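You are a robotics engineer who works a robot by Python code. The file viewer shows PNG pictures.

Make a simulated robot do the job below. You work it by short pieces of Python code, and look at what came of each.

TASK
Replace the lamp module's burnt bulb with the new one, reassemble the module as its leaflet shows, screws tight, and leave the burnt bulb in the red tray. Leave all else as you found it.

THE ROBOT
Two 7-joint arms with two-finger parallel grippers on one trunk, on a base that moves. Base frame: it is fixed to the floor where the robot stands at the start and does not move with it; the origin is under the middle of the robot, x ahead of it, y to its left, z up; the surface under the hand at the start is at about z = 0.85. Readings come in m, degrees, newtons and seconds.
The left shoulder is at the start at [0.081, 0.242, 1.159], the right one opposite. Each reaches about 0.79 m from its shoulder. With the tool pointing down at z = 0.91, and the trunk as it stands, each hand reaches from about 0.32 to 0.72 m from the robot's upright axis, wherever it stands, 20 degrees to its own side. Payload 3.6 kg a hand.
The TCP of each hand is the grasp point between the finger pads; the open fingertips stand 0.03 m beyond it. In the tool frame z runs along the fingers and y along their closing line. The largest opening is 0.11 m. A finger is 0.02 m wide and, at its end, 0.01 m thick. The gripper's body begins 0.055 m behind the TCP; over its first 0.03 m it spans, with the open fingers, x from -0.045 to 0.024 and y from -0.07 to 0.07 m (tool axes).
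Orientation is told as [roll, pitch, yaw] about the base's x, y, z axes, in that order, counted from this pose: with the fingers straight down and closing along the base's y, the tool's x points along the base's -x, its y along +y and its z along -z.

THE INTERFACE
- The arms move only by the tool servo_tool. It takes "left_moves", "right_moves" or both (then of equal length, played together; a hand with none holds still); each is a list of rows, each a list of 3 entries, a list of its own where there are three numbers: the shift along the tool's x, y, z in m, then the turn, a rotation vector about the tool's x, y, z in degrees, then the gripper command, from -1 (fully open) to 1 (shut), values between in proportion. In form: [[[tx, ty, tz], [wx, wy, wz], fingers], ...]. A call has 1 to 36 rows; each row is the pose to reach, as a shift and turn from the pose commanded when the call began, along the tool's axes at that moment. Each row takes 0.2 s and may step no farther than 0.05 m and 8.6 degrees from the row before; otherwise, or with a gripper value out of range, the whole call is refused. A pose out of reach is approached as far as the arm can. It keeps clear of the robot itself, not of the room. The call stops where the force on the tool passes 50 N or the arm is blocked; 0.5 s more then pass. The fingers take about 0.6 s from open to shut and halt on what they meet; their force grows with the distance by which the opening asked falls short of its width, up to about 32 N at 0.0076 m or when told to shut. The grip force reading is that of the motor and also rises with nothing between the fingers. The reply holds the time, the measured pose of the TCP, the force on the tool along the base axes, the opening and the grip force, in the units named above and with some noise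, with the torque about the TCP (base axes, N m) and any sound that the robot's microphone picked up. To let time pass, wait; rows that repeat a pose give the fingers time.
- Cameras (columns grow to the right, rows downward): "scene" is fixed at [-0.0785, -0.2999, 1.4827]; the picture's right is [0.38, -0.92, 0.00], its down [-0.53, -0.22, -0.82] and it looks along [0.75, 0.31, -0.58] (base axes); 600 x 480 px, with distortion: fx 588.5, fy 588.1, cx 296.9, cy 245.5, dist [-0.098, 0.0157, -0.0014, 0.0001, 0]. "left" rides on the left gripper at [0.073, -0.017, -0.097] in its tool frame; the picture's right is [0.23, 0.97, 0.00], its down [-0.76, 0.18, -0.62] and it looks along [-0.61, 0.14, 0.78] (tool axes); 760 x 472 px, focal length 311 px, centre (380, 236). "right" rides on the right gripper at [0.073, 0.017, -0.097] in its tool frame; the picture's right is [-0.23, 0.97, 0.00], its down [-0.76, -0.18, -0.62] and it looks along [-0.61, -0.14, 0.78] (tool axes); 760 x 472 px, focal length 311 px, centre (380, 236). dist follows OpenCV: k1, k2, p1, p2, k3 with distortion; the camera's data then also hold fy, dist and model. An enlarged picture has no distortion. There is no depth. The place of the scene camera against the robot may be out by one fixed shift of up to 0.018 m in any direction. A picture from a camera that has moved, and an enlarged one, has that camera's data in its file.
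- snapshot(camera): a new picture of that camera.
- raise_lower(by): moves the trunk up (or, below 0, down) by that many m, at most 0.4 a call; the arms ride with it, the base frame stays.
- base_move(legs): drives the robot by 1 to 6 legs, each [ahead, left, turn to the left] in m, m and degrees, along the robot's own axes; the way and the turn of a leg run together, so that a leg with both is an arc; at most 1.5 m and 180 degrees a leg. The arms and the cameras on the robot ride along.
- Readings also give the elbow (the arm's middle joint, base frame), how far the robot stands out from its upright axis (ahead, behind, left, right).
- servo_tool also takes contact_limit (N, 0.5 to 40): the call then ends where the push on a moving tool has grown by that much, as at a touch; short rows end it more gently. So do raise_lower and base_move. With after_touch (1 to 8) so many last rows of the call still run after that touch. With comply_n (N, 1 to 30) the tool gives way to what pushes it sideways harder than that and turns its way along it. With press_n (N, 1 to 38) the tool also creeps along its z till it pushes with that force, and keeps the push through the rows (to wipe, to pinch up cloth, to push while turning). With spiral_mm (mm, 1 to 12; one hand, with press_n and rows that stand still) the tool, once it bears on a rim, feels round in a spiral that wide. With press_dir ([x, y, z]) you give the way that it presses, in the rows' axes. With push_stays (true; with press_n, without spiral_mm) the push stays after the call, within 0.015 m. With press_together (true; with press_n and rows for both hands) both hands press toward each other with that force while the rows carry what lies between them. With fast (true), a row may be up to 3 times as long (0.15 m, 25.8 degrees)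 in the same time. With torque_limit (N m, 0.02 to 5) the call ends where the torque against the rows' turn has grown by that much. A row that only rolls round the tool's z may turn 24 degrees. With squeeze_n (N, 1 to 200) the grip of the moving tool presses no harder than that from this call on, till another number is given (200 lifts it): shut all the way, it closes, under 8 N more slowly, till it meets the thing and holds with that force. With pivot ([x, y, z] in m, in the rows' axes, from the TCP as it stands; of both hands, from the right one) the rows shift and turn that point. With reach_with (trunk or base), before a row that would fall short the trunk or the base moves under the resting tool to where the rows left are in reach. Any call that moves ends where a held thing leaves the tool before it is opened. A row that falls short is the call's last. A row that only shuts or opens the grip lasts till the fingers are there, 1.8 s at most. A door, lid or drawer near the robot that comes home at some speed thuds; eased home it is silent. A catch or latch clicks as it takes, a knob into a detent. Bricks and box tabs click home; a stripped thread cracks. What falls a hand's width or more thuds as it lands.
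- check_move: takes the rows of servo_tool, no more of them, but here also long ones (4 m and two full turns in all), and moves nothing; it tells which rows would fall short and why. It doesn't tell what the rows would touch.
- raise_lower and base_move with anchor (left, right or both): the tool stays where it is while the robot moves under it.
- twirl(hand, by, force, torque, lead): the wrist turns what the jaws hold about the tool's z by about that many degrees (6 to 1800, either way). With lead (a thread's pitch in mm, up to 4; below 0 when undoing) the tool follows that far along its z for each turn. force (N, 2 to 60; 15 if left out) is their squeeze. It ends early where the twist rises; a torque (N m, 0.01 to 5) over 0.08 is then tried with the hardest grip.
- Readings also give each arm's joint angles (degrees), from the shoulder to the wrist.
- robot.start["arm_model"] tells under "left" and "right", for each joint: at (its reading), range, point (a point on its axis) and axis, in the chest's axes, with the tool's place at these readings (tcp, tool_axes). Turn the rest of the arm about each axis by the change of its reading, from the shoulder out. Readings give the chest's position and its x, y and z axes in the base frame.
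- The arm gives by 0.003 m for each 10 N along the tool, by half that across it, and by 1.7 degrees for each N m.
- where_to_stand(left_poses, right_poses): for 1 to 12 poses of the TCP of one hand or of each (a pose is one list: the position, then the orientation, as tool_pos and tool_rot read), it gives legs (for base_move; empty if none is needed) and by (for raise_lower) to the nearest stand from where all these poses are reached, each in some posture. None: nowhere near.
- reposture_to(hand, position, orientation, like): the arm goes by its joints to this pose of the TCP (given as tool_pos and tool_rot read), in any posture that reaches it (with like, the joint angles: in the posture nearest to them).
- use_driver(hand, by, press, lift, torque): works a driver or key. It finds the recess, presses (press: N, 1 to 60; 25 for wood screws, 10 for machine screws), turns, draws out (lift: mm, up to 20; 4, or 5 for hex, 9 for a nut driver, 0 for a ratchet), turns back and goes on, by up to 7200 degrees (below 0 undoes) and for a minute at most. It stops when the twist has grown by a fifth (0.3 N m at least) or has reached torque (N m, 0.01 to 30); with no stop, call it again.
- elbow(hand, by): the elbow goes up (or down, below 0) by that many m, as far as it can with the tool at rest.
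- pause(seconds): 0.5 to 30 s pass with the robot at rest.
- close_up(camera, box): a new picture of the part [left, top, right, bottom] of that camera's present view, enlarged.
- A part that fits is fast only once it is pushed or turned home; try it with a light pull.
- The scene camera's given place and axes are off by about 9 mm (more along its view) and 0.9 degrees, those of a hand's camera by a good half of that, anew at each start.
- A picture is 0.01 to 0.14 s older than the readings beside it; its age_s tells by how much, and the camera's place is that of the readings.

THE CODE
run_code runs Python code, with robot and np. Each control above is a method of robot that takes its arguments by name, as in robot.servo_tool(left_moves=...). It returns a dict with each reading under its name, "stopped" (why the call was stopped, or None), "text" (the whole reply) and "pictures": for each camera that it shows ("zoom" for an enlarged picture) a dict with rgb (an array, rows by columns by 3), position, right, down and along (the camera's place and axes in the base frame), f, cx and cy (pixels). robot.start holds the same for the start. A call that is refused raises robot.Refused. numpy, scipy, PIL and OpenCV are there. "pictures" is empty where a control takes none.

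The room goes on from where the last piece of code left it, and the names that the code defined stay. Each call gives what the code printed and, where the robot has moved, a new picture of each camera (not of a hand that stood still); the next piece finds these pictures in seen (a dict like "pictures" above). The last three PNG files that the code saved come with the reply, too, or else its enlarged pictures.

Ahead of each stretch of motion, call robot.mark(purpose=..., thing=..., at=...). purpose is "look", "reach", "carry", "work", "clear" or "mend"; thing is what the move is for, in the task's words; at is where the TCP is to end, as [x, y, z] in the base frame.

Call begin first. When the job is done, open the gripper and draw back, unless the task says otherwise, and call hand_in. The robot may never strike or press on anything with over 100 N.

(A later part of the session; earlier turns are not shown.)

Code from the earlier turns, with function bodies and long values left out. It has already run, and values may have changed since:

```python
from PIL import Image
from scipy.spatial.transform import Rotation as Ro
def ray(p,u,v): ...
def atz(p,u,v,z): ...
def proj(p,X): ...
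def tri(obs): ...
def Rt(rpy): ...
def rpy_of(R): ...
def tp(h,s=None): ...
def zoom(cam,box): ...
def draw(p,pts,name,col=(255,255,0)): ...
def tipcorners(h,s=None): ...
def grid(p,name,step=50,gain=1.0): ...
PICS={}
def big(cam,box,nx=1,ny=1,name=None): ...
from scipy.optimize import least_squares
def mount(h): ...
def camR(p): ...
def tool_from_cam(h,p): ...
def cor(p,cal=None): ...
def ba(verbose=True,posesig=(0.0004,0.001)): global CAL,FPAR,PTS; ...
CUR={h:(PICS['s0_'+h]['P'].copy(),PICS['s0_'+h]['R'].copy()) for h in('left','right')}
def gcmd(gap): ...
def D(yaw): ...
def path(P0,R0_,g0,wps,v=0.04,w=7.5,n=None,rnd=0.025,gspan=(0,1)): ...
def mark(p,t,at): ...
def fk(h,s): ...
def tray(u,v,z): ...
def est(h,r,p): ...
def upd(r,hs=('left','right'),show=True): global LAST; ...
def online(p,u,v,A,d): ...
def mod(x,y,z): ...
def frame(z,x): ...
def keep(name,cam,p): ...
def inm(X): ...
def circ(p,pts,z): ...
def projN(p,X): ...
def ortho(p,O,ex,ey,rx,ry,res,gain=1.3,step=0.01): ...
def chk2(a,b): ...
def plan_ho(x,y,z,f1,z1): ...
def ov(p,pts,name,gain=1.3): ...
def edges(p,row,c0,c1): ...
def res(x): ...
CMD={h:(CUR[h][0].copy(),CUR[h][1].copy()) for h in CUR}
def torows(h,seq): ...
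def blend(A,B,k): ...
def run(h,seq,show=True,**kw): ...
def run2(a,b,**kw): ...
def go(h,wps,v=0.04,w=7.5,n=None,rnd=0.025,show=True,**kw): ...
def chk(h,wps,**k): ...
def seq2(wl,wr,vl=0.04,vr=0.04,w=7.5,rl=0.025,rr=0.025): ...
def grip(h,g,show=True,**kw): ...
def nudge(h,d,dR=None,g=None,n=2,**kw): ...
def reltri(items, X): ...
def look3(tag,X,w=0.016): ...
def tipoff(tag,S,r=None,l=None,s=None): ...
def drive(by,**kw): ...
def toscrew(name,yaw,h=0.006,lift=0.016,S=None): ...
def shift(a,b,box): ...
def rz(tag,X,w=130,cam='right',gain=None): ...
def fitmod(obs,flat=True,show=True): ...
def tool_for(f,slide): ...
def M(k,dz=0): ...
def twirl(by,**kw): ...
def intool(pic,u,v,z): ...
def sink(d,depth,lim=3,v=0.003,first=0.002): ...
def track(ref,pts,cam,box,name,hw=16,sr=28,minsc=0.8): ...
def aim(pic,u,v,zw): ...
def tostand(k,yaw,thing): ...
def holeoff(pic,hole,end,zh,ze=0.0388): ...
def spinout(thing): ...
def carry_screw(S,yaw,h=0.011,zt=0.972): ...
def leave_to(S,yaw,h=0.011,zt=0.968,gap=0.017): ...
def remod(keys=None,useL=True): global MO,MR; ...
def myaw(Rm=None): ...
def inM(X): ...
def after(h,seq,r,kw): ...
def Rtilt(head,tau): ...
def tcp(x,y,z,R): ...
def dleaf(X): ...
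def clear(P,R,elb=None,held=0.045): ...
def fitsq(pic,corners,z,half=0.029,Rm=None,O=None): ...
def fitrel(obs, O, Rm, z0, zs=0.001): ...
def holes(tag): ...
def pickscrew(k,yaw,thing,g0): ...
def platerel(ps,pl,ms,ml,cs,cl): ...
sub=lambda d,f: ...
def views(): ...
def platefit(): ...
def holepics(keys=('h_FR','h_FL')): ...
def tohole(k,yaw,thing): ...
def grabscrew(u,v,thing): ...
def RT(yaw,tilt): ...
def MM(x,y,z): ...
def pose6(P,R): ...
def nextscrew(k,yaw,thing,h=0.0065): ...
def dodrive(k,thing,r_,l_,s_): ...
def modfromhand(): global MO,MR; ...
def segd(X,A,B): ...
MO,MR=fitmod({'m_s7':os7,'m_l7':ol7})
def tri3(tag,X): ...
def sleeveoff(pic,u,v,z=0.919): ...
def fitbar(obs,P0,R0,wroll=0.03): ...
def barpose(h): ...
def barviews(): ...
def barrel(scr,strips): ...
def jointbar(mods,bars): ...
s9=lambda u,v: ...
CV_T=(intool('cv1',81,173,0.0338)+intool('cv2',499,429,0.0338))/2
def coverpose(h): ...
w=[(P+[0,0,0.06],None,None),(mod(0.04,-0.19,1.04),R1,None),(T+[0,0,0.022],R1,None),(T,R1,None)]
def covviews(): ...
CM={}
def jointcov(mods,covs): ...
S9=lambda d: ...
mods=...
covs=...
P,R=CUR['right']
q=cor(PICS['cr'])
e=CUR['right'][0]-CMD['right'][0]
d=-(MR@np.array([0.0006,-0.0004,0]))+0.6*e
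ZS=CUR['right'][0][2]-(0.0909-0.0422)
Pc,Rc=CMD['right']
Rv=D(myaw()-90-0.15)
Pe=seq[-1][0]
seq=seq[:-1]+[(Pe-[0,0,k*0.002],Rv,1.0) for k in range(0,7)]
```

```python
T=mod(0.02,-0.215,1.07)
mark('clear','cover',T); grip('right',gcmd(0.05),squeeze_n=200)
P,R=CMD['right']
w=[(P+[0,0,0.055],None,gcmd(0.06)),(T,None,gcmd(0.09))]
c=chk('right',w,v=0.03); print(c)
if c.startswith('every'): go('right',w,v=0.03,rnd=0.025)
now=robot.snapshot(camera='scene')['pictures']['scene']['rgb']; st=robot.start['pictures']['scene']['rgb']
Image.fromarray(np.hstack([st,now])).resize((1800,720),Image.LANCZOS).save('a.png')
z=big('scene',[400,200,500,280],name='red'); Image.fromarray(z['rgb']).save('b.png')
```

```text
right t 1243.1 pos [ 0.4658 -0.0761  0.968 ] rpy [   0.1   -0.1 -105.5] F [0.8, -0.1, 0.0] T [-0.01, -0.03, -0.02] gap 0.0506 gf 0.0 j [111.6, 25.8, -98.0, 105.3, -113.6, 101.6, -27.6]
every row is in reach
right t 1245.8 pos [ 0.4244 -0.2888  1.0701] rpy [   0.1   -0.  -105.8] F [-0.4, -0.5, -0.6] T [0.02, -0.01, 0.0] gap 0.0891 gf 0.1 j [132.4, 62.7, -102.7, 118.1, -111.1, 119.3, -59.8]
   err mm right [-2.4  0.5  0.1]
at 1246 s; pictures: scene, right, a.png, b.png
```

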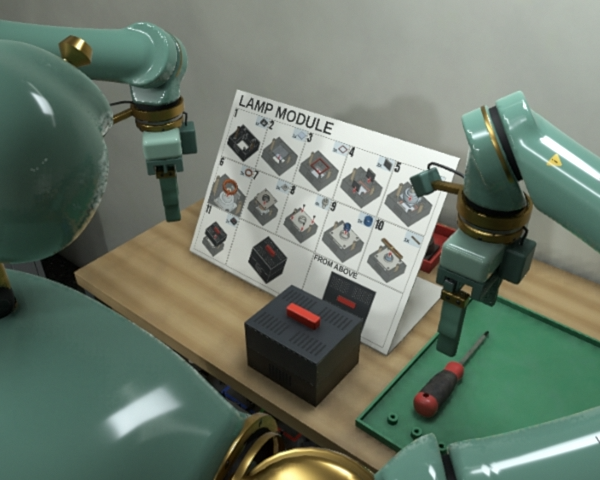

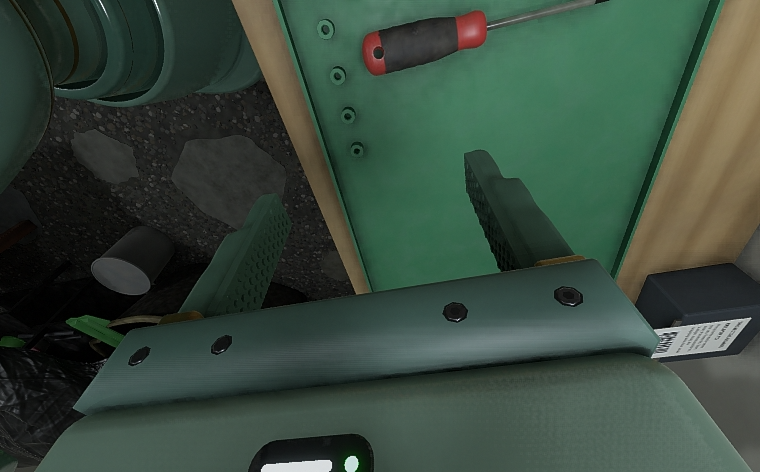

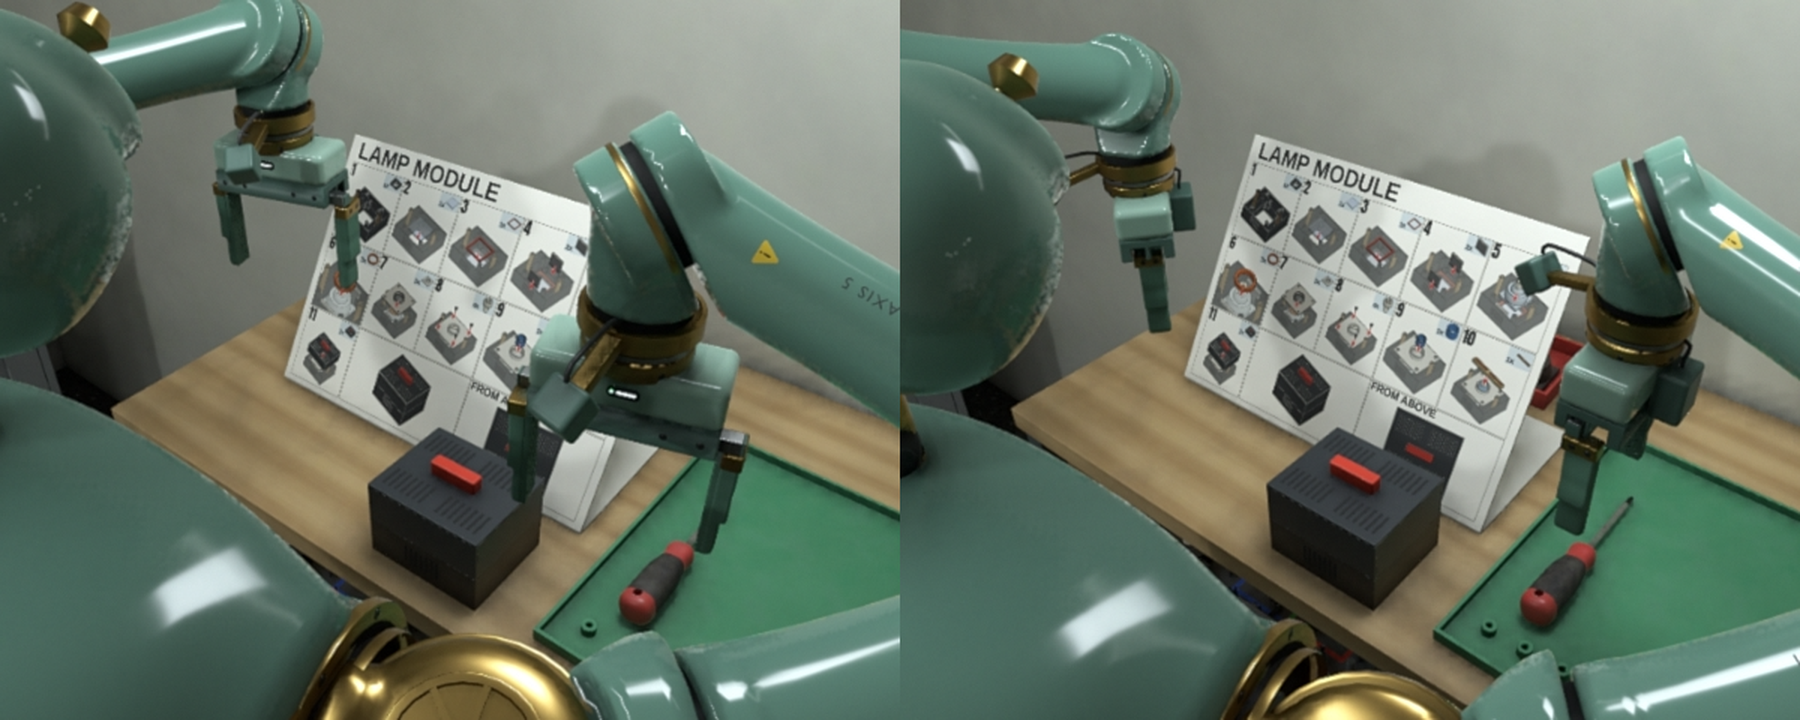

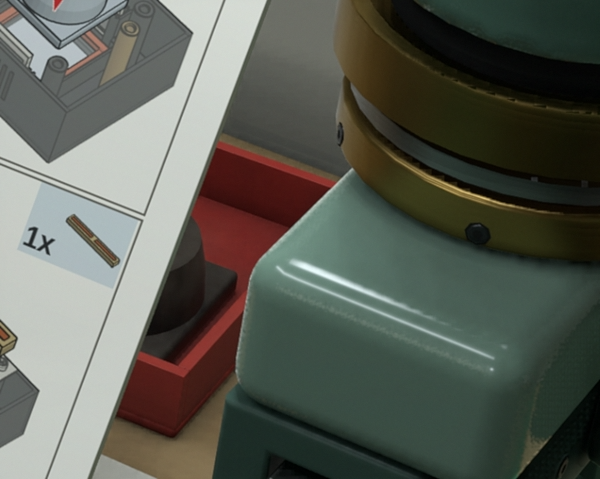

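```python
z=big('right',[620,270,760,370],name='lbl'); Image.fromarray(z['rgb'][::-1,::-1]).save('a.png')
z=big('scene',[235,275,375,410],name='fin'); Image.fromarray((255*(z['rgb']/255.)**0.6).astype(np.uint8)).save('b.png')
print(LAST['left_finger_gap'],LAST['right_finger_gap'])
```

```text
0.0597 0.0891
at 1246 s; pictures: a.png, b.png
```

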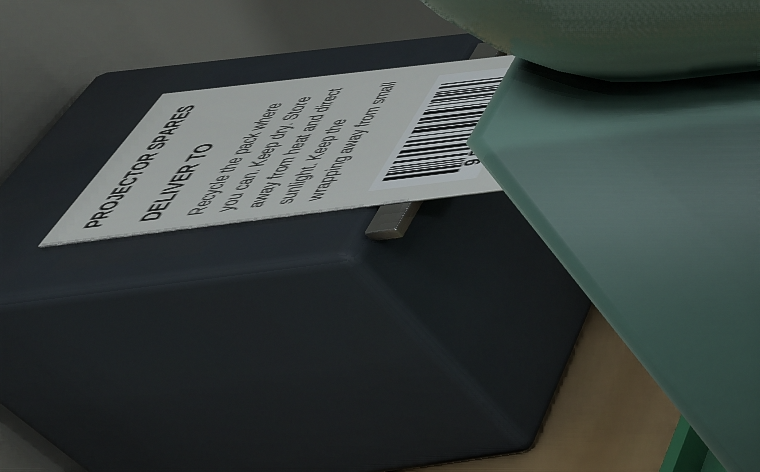

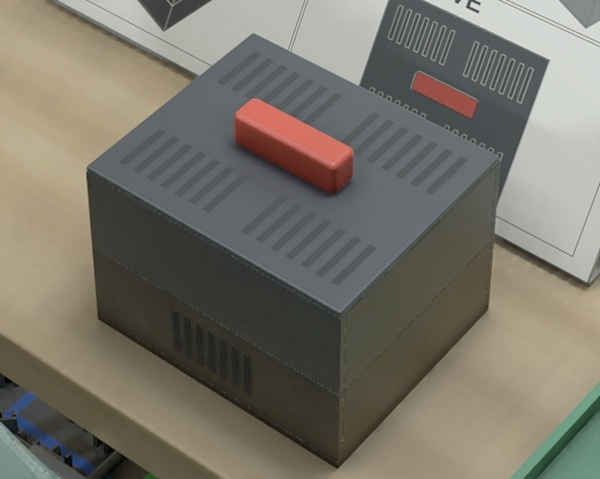

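Request:
hand_in()

```text
Handed in.
```

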